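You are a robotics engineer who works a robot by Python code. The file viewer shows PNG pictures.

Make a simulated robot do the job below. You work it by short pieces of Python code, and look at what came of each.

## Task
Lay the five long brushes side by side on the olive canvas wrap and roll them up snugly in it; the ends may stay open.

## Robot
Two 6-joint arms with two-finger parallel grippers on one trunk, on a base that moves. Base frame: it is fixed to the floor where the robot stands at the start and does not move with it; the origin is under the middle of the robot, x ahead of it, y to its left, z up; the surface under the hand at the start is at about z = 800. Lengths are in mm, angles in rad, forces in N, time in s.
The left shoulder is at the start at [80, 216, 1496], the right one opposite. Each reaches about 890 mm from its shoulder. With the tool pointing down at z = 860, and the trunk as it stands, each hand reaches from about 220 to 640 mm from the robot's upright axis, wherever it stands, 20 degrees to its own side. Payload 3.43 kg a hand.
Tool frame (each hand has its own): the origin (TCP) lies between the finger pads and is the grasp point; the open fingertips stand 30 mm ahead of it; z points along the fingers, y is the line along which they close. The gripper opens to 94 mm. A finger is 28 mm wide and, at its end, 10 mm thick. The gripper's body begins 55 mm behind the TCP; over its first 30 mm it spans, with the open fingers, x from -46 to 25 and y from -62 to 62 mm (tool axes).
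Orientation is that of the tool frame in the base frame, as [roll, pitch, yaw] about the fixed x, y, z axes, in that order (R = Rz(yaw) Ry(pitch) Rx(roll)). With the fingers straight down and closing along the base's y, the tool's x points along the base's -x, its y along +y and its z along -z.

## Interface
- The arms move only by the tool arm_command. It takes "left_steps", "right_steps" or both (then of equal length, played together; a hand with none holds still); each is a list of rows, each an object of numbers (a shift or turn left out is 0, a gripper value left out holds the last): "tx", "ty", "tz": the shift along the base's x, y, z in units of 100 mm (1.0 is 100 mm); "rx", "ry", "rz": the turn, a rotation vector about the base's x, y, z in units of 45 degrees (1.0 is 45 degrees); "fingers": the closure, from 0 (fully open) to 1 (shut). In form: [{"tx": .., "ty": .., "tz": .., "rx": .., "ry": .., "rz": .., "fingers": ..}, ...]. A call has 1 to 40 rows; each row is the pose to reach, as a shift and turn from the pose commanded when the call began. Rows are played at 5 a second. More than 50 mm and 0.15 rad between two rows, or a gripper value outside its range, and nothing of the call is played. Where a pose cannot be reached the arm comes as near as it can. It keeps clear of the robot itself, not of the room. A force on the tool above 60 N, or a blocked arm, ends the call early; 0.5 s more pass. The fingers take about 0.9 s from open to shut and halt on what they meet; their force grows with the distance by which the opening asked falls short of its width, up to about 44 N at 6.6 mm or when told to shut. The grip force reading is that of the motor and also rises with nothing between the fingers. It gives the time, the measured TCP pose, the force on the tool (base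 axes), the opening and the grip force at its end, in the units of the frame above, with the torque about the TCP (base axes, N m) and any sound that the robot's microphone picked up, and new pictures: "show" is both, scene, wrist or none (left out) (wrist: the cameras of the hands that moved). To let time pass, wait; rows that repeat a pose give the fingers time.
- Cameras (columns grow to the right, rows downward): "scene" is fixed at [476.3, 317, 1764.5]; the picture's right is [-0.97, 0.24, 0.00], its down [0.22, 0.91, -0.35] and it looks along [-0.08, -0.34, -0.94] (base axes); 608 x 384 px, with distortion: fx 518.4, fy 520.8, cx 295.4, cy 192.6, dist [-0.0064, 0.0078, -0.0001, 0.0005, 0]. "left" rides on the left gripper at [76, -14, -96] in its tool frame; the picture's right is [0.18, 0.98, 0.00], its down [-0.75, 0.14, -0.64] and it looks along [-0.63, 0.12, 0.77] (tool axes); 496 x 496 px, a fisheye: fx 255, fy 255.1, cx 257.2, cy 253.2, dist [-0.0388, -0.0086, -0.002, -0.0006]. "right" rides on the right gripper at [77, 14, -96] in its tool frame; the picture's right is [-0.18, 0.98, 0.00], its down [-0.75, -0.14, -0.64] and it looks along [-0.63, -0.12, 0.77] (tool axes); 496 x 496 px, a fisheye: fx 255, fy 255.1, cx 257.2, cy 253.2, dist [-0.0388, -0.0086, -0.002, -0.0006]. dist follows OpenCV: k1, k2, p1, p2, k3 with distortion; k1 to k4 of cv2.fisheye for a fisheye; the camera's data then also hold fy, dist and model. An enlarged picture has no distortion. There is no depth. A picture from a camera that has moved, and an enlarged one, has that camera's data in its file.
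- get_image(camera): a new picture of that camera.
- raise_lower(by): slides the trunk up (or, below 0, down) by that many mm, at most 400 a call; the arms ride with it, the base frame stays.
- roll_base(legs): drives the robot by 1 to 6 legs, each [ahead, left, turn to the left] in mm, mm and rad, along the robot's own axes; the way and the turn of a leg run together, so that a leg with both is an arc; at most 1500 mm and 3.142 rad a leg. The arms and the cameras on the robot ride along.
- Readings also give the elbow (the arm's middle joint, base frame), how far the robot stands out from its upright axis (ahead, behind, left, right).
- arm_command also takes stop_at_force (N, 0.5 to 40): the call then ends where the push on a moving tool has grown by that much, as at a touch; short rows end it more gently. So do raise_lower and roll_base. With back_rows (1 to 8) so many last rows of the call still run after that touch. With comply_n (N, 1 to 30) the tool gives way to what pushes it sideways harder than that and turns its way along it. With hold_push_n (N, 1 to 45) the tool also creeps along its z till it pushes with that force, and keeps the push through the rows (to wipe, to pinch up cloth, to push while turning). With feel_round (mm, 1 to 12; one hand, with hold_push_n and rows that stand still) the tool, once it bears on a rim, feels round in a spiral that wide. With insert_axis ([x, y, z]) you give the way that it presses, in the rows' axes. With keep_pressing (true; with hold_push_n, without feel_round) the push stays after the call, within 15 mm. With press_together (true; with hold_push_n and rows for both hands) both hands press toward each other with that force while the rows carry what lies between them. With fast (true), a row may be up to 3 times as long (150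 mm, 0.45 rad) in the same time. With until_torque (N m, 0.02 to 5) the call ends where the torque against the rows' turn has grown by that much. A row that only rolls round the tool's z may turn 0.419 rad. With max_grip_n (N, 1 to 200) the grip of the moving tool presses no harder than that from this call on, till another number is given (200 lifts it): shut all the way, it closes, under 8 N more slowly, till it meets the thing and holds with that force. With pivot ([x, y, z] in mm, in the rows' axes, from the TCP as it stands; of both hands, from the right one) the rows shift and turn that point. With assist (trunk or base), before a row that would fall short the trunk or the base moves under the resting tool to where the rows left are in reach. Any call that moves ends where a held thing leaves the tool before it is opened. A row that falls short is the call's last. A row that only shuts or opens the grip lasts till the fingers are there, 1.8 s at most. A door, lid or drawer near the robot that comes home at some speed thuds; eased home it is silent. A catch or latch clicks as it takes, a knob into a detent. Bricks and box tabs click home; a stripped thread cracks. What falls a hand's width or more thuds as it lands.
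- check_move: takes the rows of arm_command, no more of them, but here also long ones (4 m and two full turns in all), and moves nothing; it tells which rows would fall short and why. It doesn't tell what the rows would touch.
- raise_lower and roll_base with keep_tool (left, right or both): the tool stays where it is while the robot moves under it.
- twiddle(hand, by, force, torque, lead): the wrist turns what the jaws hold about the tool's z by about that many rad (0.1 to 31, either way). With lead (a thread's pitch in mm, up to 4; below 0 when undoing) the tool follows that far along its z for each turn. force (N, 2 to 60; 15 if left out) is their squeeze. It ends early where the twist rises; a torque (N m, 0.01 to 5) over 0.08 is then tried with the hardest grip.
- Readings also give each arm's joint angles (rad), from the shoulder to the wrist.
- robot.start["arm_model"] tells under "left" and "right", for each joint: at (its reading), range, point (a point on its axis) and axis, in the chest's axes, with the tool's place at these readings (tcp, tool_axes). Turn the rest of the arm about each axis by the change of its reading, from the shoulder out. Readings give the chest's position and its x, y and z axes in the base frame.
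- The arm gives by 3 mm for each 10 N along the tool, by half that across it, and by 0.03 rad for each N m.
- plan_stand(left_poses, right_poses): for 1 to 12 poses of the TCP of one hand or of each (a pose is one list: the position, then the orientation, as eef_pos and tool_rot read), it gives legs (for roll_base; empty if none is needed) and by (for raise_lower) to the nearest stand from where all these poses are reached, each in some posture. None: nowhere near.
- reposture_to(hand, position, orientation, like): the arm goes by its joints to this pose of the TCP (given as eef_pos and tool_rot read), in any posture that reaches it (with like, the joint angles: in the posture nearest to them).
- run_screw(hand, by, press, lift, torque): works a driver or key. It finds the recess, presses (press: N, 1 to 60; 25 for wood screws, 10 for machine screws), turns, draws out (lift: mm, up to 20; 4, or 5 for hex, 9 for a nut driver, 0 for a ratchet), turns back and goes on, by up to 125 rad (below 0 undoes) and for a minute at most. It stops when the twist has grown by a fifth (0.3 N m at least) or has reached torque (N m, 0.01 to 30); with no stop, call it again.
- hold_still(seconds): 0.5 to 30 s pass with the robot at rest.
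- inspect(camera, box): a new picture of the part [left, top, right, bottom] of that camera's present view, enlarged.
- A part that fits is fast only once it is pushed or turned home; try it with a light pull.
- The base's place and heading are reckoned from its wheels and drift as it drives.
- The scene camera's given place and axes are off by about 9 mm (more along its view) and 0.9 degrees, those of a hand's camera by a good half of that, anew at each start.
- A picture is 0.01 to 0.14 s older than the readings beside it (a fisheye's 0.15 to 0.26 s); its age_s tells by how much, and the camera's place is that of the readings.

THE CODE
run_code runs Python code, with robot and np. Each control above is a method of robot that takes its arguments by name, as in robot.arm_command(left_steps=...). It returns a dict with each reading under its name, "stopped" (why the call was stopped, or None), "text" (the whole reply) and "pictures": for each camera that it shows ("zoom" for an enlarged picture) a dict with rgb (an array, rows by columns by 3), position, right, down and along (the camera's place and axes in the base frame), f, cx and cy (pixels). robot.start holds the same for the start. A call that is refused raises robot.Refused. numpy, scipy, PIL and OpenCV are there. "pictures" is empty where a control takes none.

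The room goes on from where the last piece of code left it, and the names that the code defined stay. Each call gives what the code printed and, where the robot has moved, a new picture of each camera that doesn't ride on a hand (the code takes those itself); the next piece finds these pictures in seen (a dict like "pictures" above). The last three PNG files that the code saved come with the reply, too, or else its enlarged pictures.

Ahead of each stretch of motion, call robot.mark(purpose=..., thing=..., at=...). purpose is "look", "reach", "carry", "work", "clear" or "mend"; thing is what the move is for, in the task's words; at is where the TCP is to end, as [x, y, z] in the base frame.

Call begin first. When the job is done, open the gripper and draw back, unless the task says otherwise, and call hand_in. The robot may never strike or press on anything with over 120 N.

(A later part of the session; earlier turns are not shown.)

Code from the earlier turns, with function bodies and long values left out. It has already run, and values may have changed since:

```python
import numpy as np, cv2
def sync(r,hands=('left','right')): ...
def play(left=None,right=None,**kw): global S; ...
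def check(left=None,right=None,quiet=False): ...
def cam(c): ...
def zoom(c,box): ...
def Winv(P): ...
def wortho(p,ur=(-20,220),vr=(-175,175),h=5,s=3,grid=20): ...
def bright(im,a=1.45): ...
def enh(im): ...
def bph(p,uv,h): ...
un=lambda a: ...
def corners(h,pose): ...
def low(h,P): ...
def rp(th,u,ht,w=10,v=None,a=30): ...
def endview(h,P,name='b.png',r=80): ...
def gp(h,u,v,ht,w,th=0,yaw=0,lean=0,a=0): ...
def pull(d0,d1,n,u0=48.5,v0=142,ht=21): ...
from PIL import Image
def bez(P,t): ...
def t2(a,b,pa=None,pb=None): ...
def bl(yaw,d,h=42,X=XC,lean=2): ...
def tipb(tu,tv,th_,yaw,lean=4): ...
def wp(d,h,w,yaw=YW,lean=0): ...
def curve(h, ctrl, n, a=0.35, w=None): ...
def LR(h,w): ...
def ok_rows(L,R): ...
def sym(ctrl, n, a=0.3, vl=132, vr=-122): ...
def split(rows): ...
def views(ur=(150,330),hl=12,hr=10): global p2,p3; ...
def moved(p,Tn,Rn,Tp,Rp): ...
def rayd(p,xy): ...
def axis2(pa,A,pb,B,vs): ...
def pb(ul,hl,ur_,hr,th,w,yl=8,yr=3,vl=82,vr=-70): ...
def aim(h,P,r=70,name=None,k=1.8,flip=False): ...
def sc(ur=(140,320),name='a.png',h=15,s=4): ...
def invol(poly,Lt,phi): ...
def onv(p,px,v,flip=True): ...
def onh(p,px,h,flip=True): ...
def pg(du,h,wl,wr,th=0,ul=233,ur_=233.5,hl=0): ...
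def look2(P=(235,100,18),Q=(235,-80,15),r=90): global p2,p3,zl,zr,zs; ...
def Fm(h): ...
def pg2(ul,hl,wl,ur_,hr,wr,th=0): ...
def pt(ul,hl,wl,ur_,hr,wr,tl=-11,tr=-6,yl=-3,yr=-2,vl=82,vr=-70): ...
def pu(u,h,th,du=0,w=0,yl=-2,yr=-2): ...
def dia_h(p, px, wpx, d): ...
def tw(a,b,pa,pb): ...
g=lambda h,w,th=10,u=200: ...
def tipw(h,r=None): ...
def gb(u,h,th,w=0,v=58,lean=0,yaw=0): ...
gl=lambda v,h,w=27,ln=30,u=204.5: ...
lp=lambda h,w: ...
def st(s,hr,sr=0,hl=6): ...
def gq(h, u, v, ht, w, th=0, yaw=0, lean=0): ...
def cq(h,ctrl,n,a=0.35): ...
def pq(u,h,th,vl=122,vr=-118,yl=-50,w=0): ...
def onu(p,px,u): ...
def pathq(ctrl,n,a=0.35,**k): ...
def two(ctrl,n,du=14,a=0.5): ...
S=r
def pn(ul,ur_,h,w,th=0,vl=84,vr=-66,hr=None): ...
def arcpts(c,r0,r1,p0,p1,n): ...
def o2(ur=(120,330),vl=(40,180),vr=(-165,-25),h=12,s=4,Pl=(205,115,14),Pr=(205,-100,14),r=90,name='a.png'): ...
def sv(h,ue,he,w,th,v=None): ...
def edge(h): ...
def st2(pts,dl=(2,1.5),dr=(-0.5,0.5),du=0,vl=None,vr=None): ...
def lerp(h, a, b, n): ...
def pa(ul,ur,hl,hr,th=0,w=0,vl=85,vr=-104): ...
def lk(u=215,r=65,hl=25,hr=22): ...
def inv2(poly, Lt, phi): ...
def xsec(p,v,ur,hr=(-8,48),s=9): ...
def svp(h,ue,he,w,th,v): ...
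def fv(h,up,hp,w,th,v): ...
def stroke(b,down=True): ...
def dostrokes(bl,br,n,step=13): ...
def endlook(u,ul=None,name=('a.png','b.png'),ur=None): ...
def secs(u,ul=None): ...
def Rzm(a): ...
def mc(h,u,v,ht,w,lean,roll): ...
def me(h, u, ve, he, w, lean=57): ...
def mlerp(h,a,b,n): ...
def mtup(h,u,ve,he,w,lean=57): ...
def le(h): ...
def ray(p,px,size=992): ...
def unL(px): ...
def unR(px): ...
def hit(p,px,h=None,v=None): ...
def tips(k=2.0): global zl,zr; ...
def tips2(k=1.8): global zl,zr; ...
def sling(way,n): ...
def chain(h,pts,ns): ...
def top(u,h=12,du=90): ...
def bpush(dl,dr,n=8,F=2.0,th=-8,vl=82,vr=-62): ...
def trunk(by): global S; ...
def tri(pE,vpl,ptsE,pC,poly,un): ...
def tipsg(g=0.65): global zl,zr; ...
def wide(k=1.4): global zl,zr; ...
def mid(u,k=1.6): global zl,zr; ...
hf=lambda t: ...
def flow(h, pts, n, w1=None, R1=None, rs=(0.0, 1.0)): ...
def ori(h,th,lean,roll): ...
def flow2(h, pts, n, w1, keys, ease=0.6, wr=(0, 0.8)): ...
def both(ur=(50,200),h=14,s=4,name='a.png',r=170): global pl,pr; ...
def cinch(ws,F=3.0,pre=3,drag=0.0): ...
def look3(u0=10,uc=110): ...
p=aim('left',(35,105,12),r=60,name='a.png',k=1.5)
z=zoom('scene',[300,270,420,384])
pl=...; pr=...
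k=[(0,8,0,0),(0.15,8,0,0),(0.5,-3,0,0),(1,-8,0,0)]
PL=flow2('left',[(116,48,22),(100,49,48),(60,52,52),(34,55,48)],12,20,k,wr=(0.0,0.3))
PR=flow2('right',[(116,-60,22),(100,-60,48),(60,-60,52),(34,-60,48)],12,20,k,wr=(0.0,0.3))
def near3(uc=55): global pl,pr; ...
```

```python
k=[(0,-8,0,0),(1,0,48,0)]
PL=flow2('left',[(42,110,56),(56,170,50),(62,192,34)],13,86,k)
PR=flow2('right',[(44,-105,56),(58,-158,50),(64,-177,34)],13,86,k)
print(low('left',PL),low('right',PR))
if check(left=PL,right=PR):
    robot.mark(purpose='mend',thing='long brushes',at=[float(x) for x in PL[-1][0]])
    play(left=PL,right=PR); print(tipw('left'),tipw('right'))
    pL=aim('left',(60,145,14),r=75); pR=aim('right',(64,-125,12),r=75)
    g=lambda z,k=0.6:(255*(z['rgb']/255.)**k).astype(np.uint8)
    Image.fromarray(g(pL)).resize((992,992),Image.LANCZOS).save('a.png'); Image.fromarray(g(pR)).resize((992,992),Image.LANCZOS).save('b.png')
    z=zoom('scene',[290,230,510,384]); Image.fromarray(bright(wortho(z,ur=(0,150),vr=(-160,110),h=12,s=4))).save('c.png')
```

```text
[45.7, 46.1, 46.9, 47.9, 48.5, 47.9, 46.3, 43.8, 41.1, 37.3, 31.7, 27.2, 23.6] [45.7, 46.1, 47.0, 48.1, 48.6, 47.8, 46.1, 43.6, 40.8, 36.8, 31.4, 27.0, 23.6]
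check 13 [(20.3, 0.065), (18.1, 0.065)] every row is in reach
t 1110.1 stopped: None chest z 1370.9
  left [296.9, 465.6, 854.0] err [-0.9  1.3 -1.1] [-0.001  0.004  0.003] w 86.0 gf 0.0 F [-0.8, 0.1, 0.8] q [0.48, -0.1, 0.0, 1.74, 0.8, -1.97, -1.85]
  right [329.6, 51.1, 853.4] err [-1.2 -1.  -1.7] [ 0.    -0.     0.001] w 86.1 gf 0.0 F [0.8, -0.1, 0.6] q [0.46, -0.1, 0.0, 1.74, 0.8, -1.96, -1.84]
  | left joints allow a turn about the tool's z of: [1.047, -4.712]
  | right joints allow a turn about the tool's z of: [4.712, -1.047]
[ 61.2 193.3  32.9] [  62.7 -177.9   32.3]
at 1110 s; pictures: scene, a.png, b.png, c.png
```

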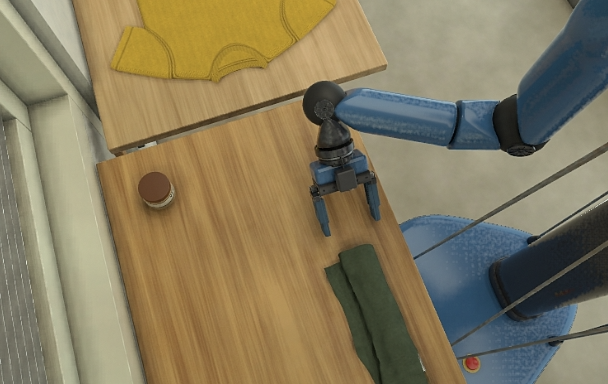

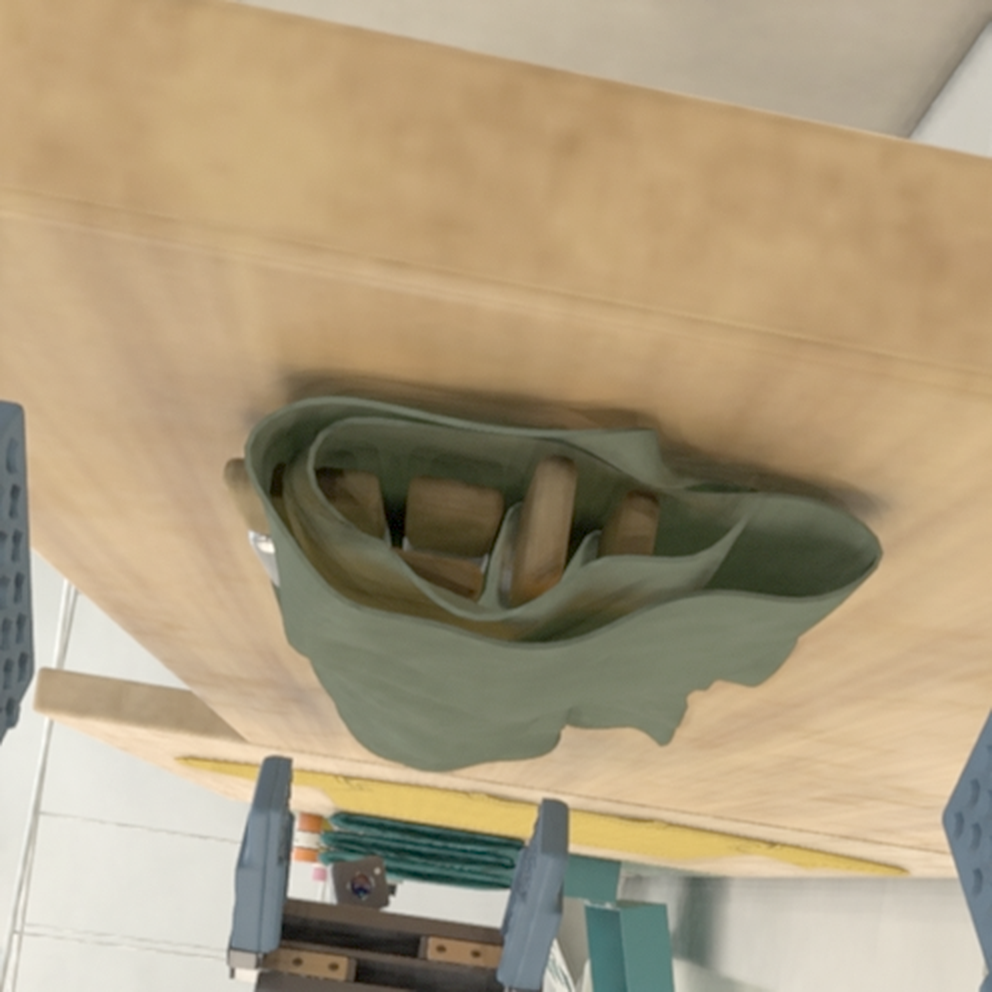

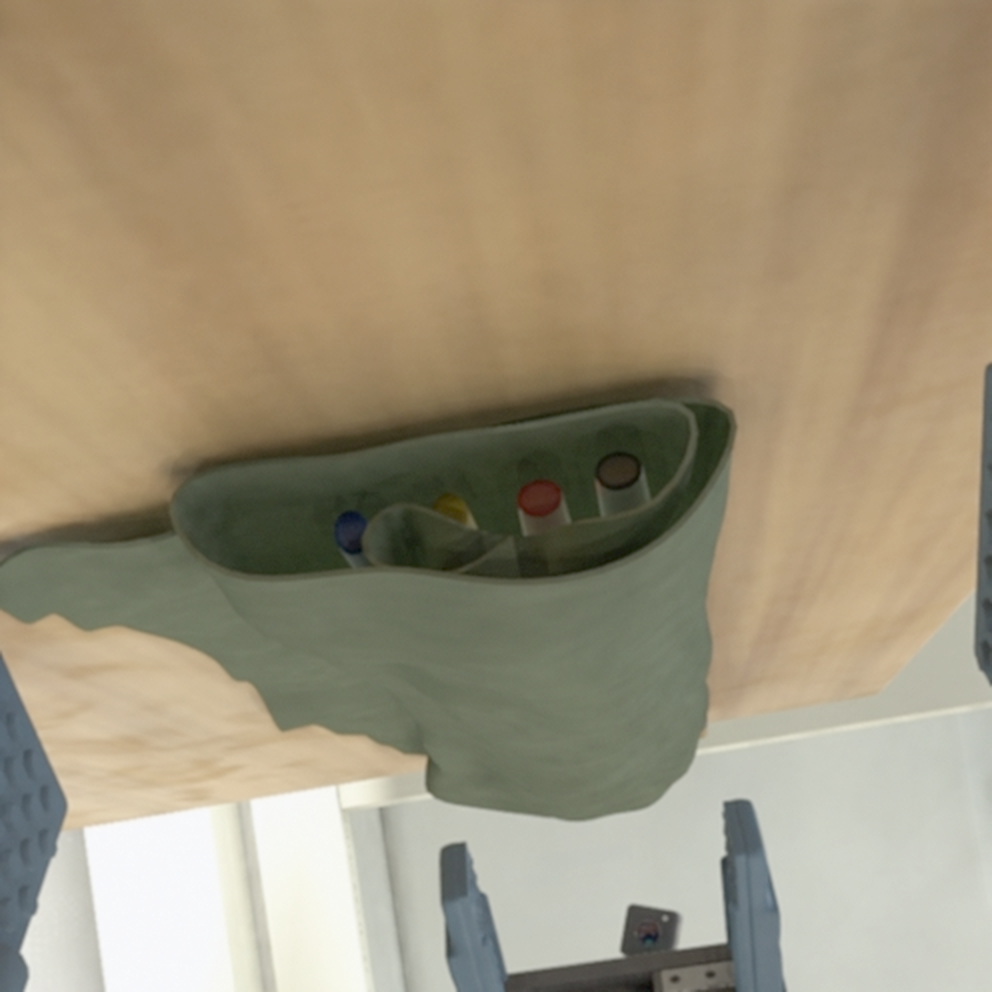

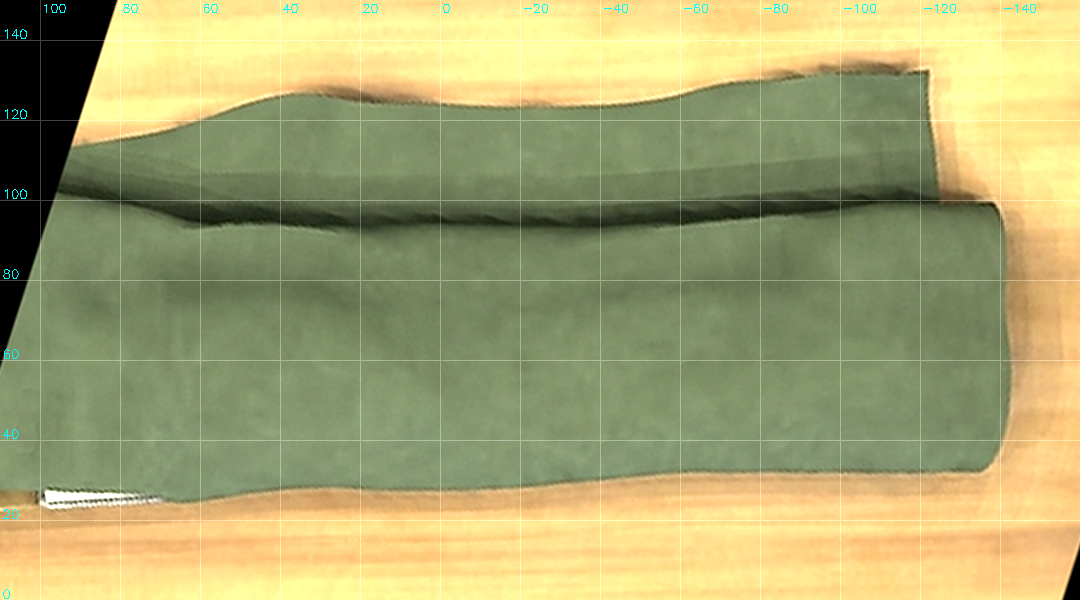

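```python
def endv(h,P,r,name,gam=0.55):
    z=aim(h,P,r=r); im=(255*(z['rgb']/255.)**gam).astype(np.uint8)
    Image.fromarray(im[::-1,::-1].copy()).resize((992,992),Image.LANCZOS).save(name); return z
zA=endv('left',(45,135,14),36,'a.png'); zB=endv('left',(68,140,14),52,'b.png'); zC=endv('right',(62,-120,14),48,'c.png')
print(Winv(np.array(zA['position'])),Winv(np.array(zC['position'])), zA['rgb'].shape)
```

```text
[ 47.93851362 327.96062826  56.72942812] [  53.95506502 -309.38617837   63.25695278] (496, 496, 3)
at 1110 s; pictures: a.png, b.png, c.png
```

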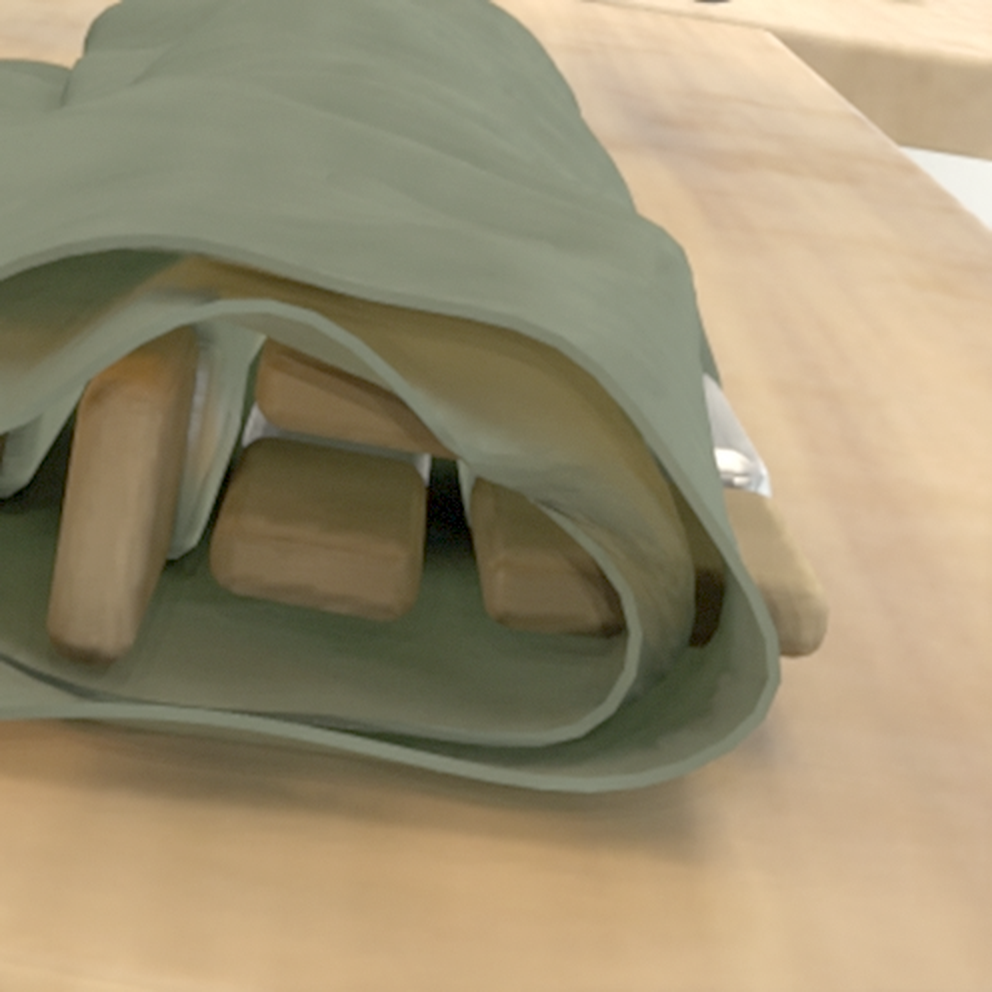

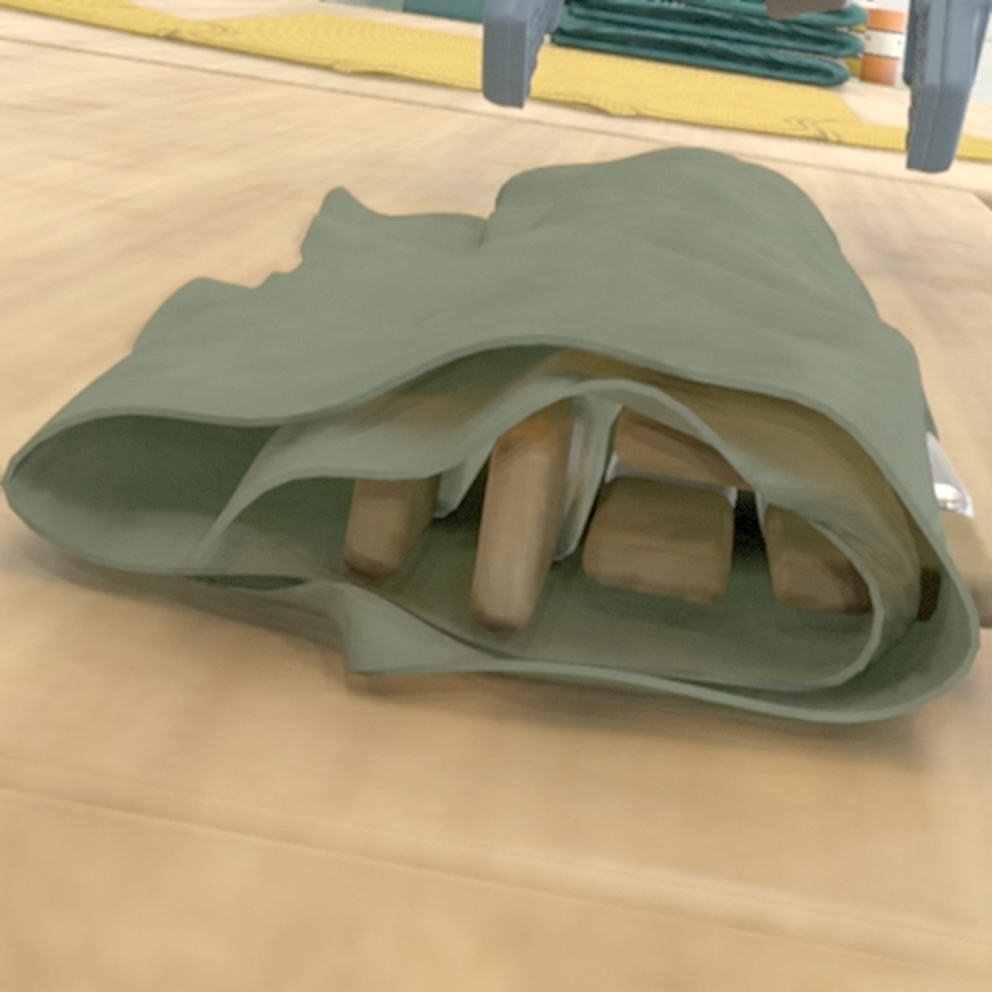

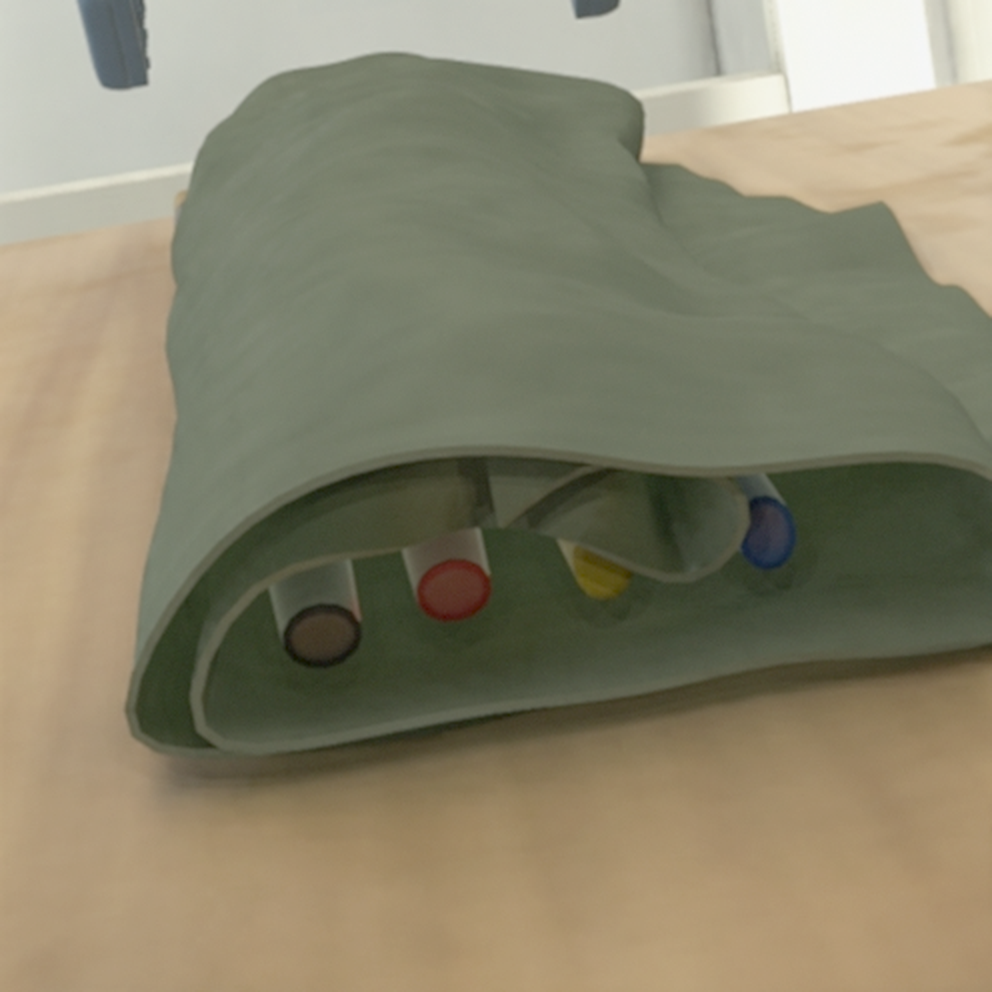

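```python
k=[(0,0,48,0),(0.15,-6,44,0),(0.85,-6,0,0),(1,-6,0,0)]
PL=flow2('left',[(30,178,36),(7,140,28),(4,110,6)],13,0,k,wr=(0,0.6))
PL+=lerp('left',(4,110,6,0,-6,0),(10,108,4,0,-6,0),2)+lerp('left',(10,108,4,0,-6,0),(24,108,4,0,-6,0),6)
print(low('left',PL))
if check(left=PL):
    robot.mark(purpose='mend',thing='long brushes',at=[float(x) for x in PL[-1][0]])
    play(left=PL); print(tipw('left'))
    pl=aim('left',(50,125,10),r=130,name='a.png',k=1.5)
    endv('right',(62,-120,14),48,'b.png')
    z=zoom('scene',[290,230,510,384]); Image.fromarray(bright(wortho(z,ur=(0,150),vr=(-160,110),h=12,s=4))).save('c.png')
```

```text
[22.1, 21.4, 23.4, 25.2, 26.8, 27.1, 25.9, 23.8, 20.2, 15.6, 11.9, 8.2, 5.3, 4.3, 3.3, 3.3, 3.3, 3.3, 3.3, 3.3, 3.3]
check 21 [(17.6, 0.084)] every row is in reach
t 1114.8 stopped: None chest z 1370.9
  left [262.3, 354.4, 834.2] err [-2.4 -0.9 -0.6] [-0.002  0.004  0.006] w 0.1 gf 32.1 F [0.1, -0.6, 0.9] q [-0.48, -0.3, 0.0, 2.06, -0.04, -1.67, -1.1]
  | left joints allow a turn about the tool's z of: [1.92, -4.014]
[ 21.4 107.3   3.4]
at 1115 s; pictures: scene, a.png, b.png, c.png
```

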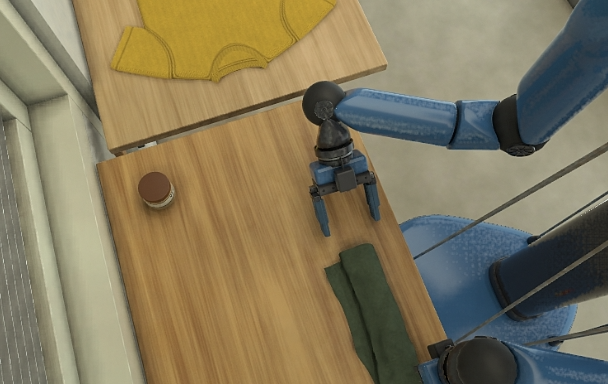

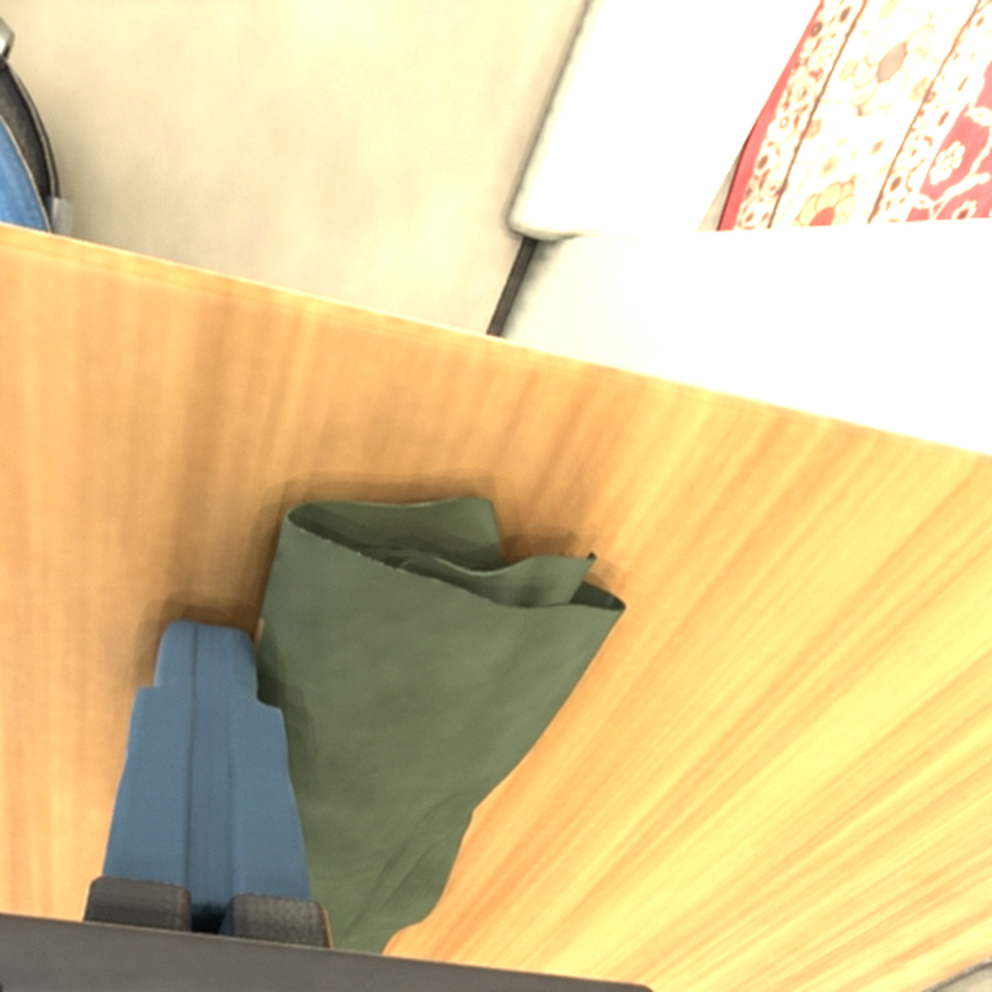

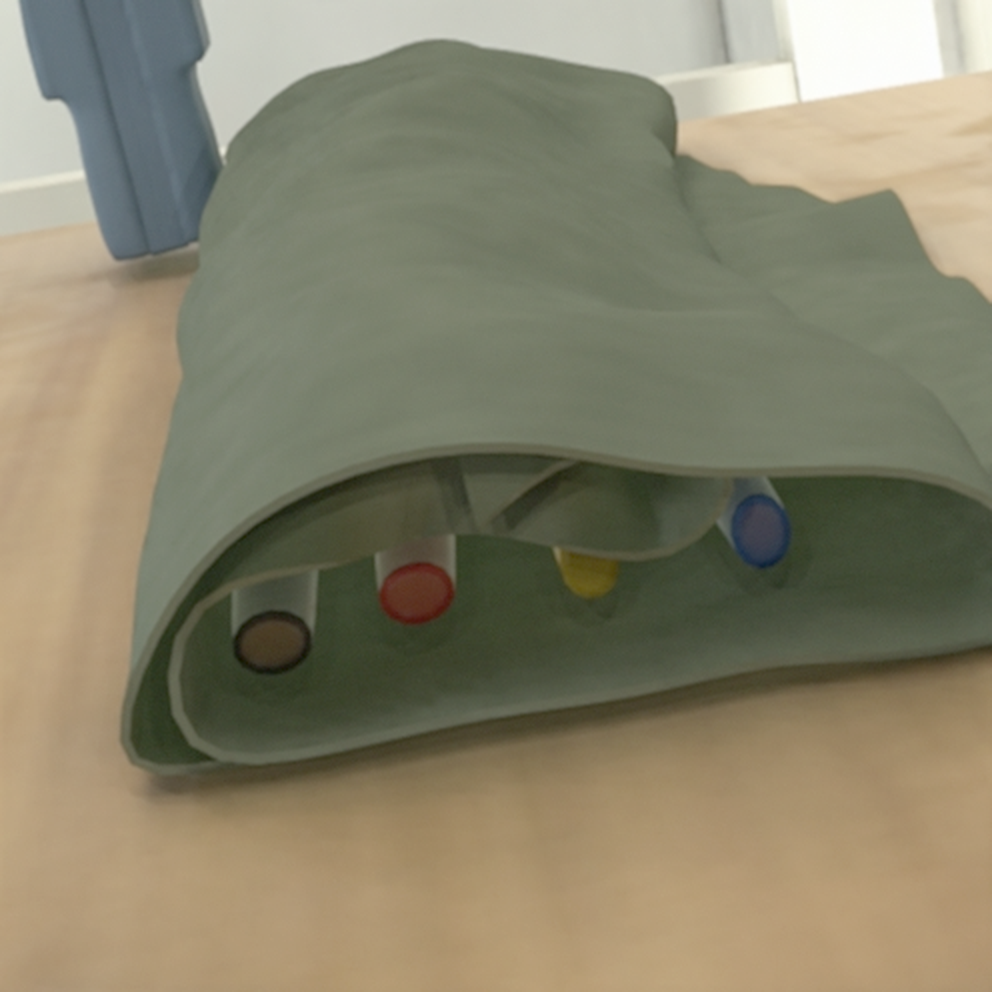

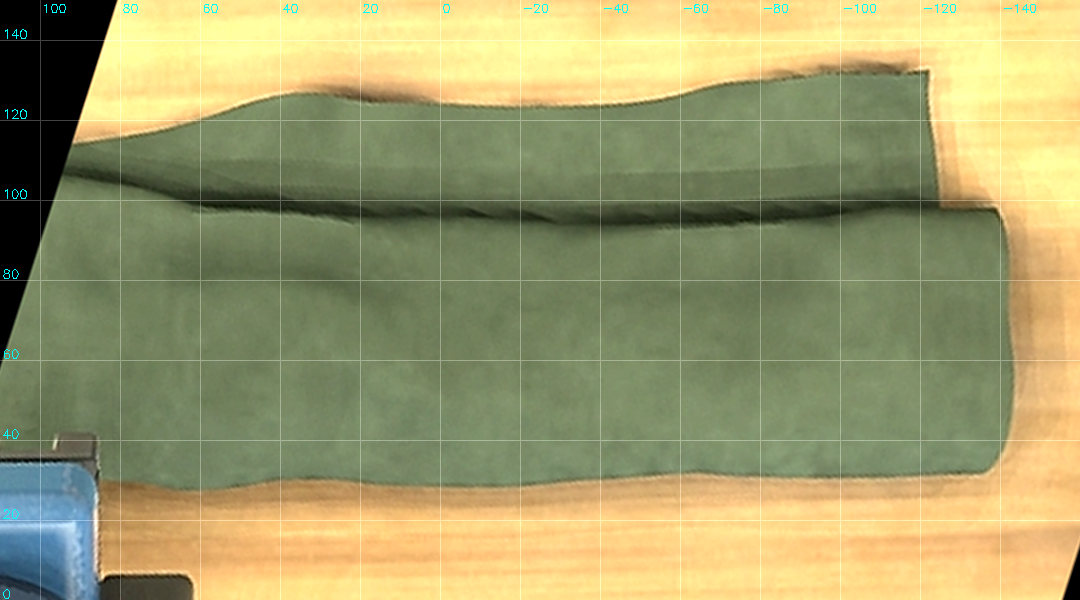

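```python
PL=lerp('left',(24,108,4,0,-6,0),(31.5,108,4,0,-6,0),4)
robot.mark(purpose='mend',thing='long brushes',at=[float(x) for x in PL[-1][0]])
if check(left=PL,quiet=True):
    play(left=PL); print(tipw('left'))
    pl=aim('left',(55,125,10),r=110,name='c.png',k=1.5)
    k=[(0,-6,0,0),(0.2,-6,0,0),(0.85,-3,44,0),(1,0,48,0)]
    PL=flow2('left',[(17,112,8),(14,145,26),(35,180,36),(66,192,34)],14,86,k,wr=(0.45,1))
    print(low('left',PL))
    if check(left=PL,quiet=True):
        play(left=PL); print(tipw('left'))
        zA=endv('left',(48,135,14),36,'a.png'); zB=endv('left',(72,140,14),56,'b.png')
```

```text
t 1115.9 stopped: None chest z 1370.9
  left [269.6, 354.5, 834.4] err [-2.6 -1.3 -0.4] [-0.002  0.003  0.006] w 0.1 gf 32.0 F [-0.3, -0.6, 1.1] q [-0.46, -0.28, 0.0, 2.05, -0.04, -1.68, -1.11]
  | left joints allow a turn about the tool's z of: [1.745, -4.014]
[ 28.7 106.8   3.6]
[4.1, 5.3, 7.0, 9.7, 14.8, 20.4, 23.9, 26.7, 27.4, 26.2, 24.9, 23.5, 23.4, 23.6]
t 1119.3 stopped: None chest z 1370.9
  left [300.1, 464.2, 854.3] err [-1.6 -0.4 -0.8] [-0.003  0.003  0.001] w 85.5 gf 0.1 F [0.7, -0.5, -0.1] q [0.47, -0.1, 0.0, 1.74, 0.8, -1.97, -1.84]
  | left joints allow a turn about the tool's z of: [1.047, -4.712]
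[ 64.3 191.6  33.3]
at 1119 s; pictures: scene, c.png, a.png, b.png
```

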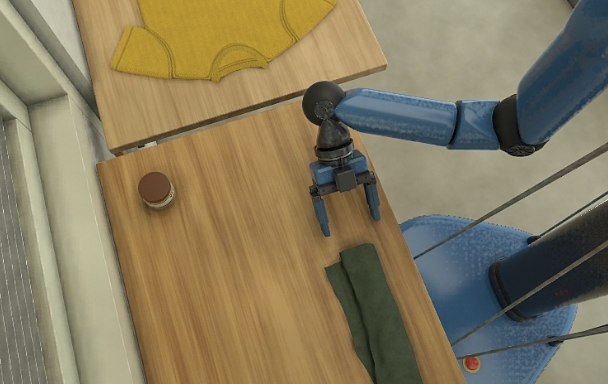

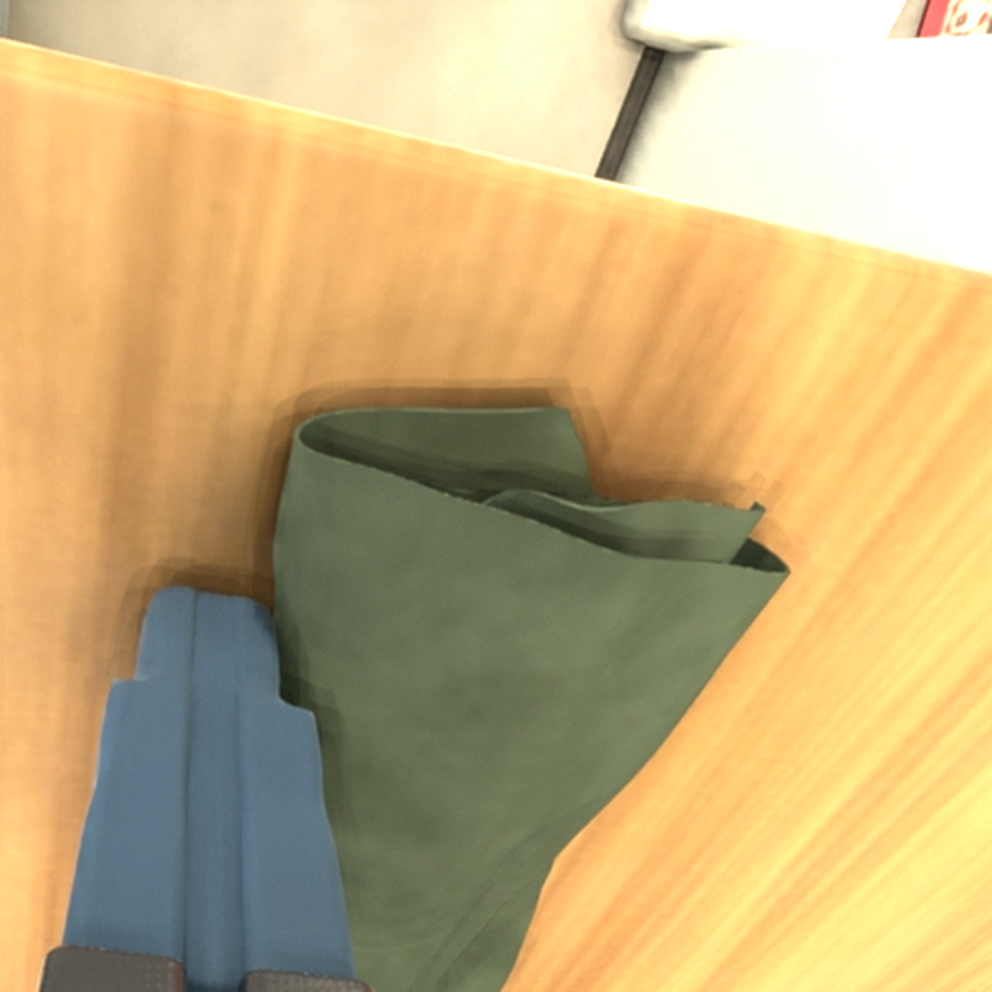

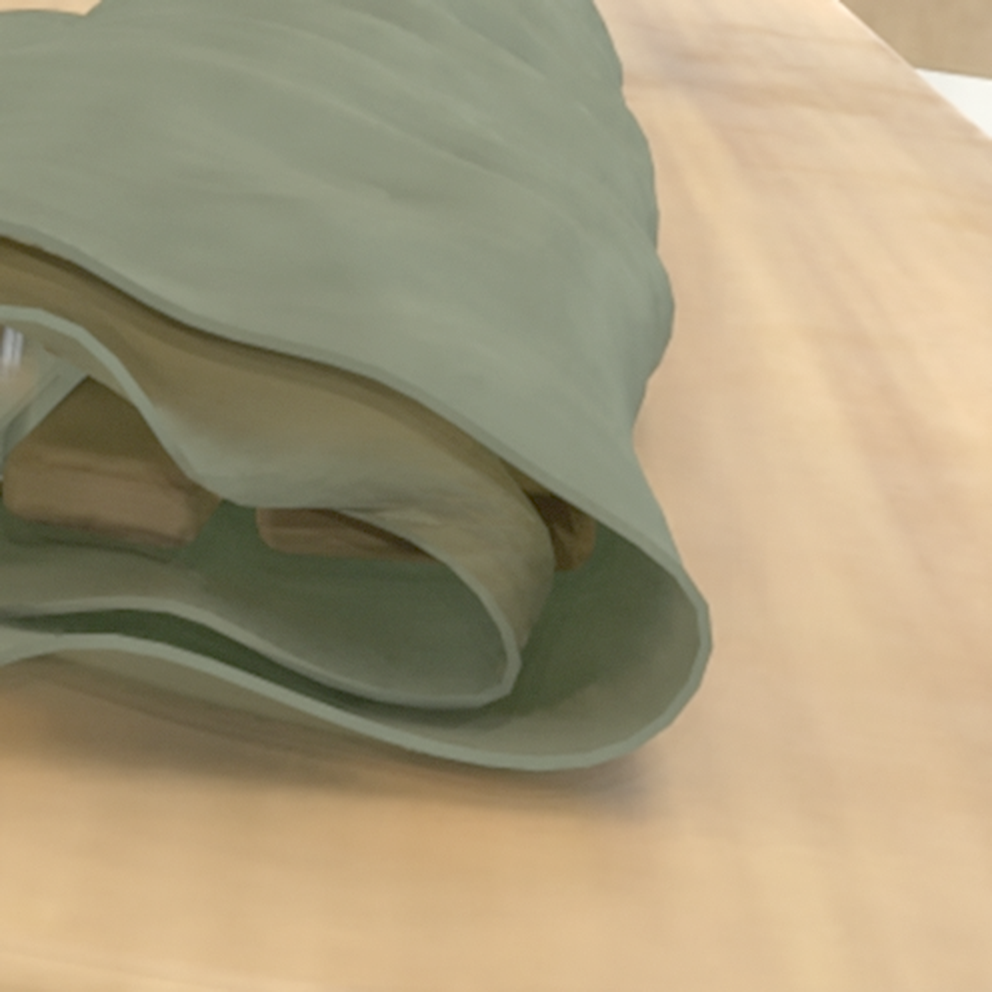

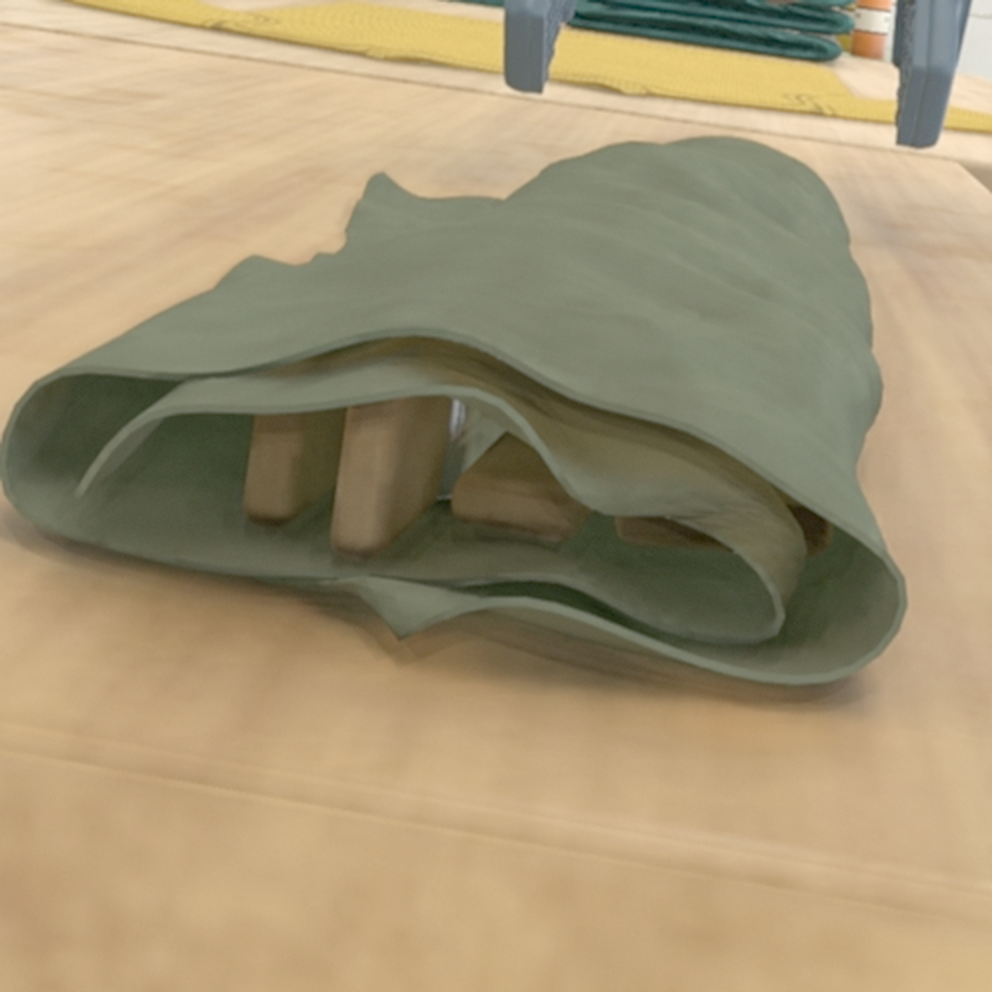

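```python
pL=aim('left',(72,145,14),r=80); pR=aim('right',(65,-125,12),r=80)
A=xsec(pL,148,(10,140)); B=xsec(pR,-138,(10,140))
Image.fromarray(np.vstack([A,B])).save('a.png')
z=zoom('scene',[290,230,510,384]); Image.fromarray(bright(wortho(z,ur=(0,150),vr=(-160,110),h=12,s=4))).save('b.png')
Image.fromarray(bright(wortho(pl,ur=(0,150),vr=(60,190),h=20,s=5))).save('c.png')
```

```text
at 1119 s; pictures: a.png, b.png, c.png
```

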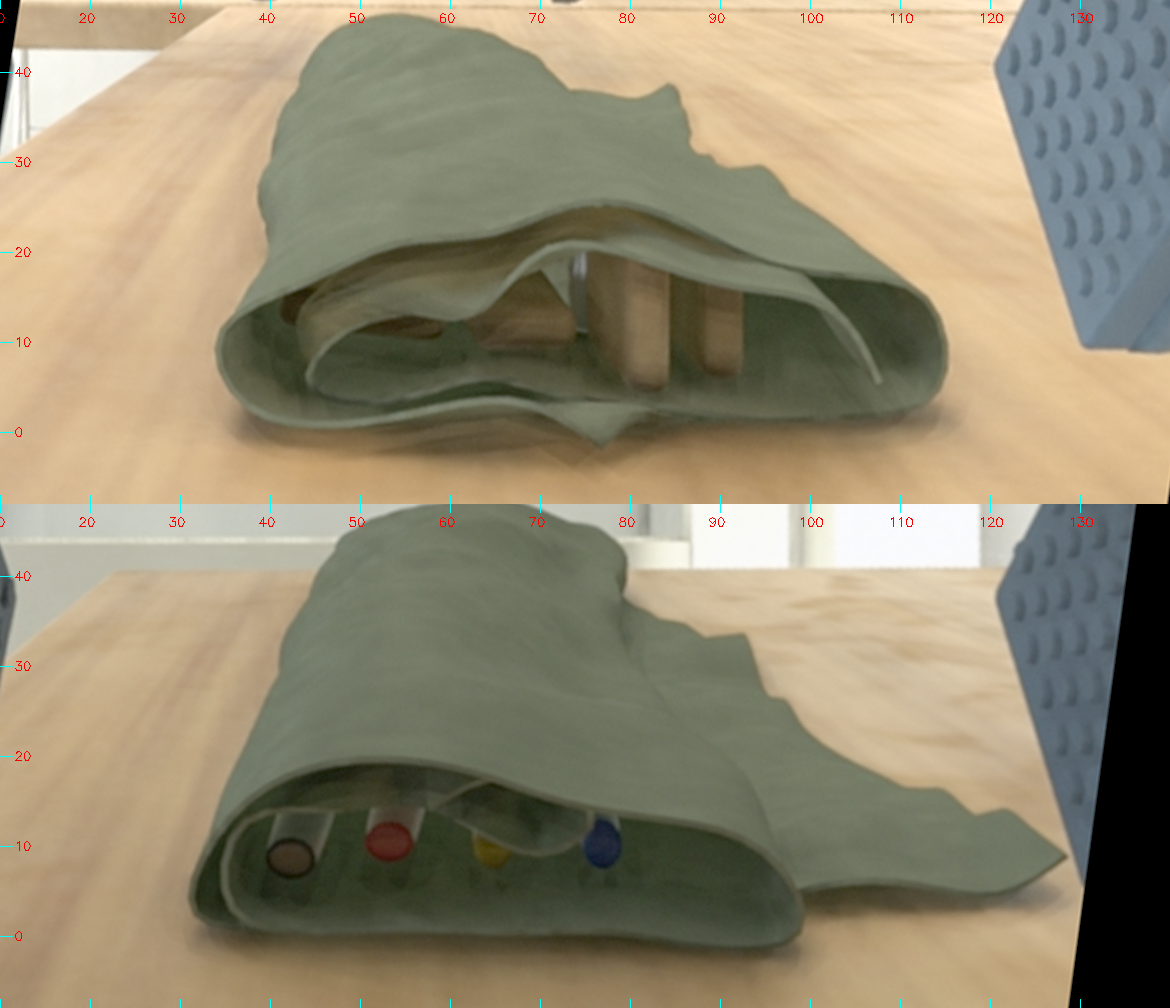

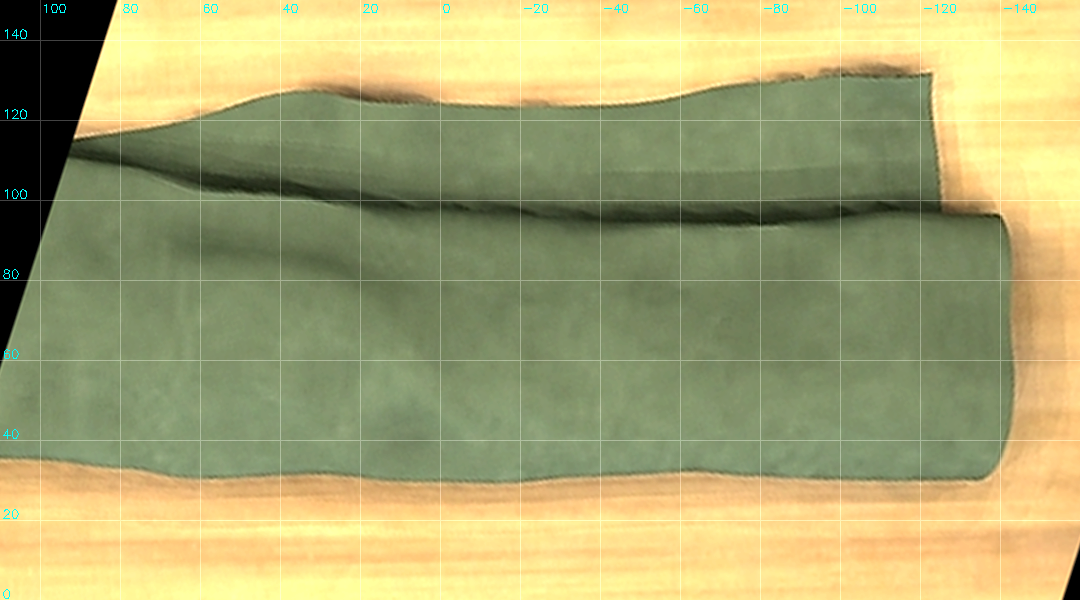

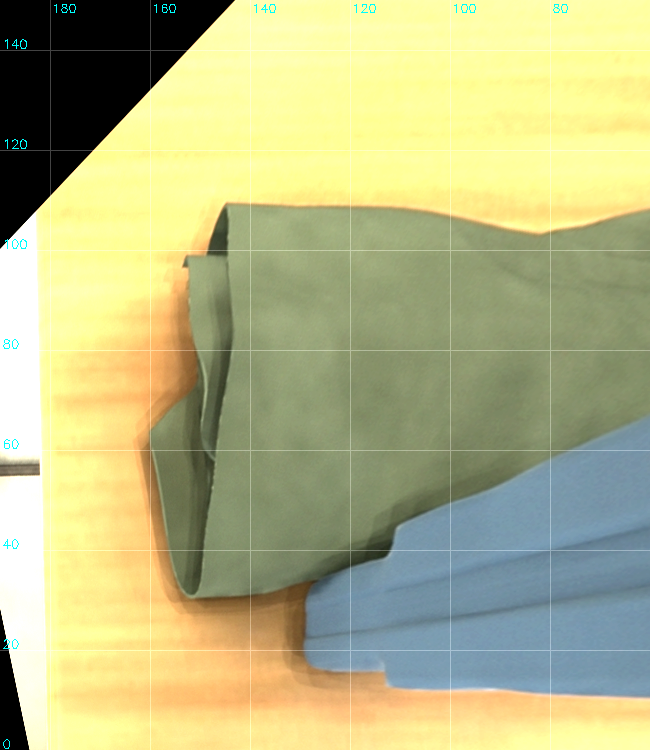

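```python
PL=mlerp('left',(66,192,34,86,48,0),(70,184,46,50,52,45),6)+mlerp('left',(70,184,46,50,52,45),mtup('left',76,158,26,24),7)
PR=mlerp('right',(64,-177,34,86,48,0),(60,-170,44,50,52,45),6)+mlerp('right',(60,-170,44,50,52,45),mtup('right',55,-152,15,24),7)
print(low('left',PL),low('right',PR))
# reach test for the later sling
tl=PL+mlerp('left',mtup('left',76,158,26,24),mtup('left',25,140,50,0),3); tr=PR+mlerp('right',mtup('right',55,-152,15,24),mtup('right',25,-130,50,0),3)
print(check(left=tl,right=tr))
if check(left=PL,right=PR,quiet=True):
    robot.mark(purpose='reach',thing='olive canvas wrap',at=[float(x) for x in PL[-1][0]])
    play(left=PL,right=PR); print(le('left'),le('right')); tipsg()
```

```text
[21.0, 19.1, 18.1, 17.9, 18.7, 20.4, 18.9, 17.9, 17.5, 17.4, 17.7, 18.4, 19.5] [20.6, 18.4, 17.1, 16.6, 17.0, 18.4, 15.6, 13.4, 11.7, 10.2, 9.2, 8.7, 8.5]
check 16 [(18.0, 0.131), (14.0, 0.131)] every row is in reach
True
t 1122.3 stopped: None chest z 1370.9
  left [312.8, 425.6, 853.0] err [-1.7 -2.2 -0.4] [-0.006  0.007 -0.   ] w 24.1 gf 0.0 F [-0.6, 0.1, 0.3] q [0.4, -0.09, 0.0, 1.64, 0.96, -1.9, -0.24]
  right [318.2, 78.9, 841.1] err [-1.4 -1.1 -1.3] [ 0.002  0.005 -0.001] w 24.1 gf 0.0 F [-0.1, 0.7, 1.0] q [0.45, -0.13, 0.0, 1.64, 0.93, -1.92, -0.3]
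  | left joints allow a turn about the tool's z of: [2.618, -3.142]
  | right joints allow a turn about the tool's z of: [3.316, -2.618]
[ 73.9 155.8  25.7] [  53.4 -152.9   13.7]
at 1122 s; pictures: scene, a.png, b.png
```

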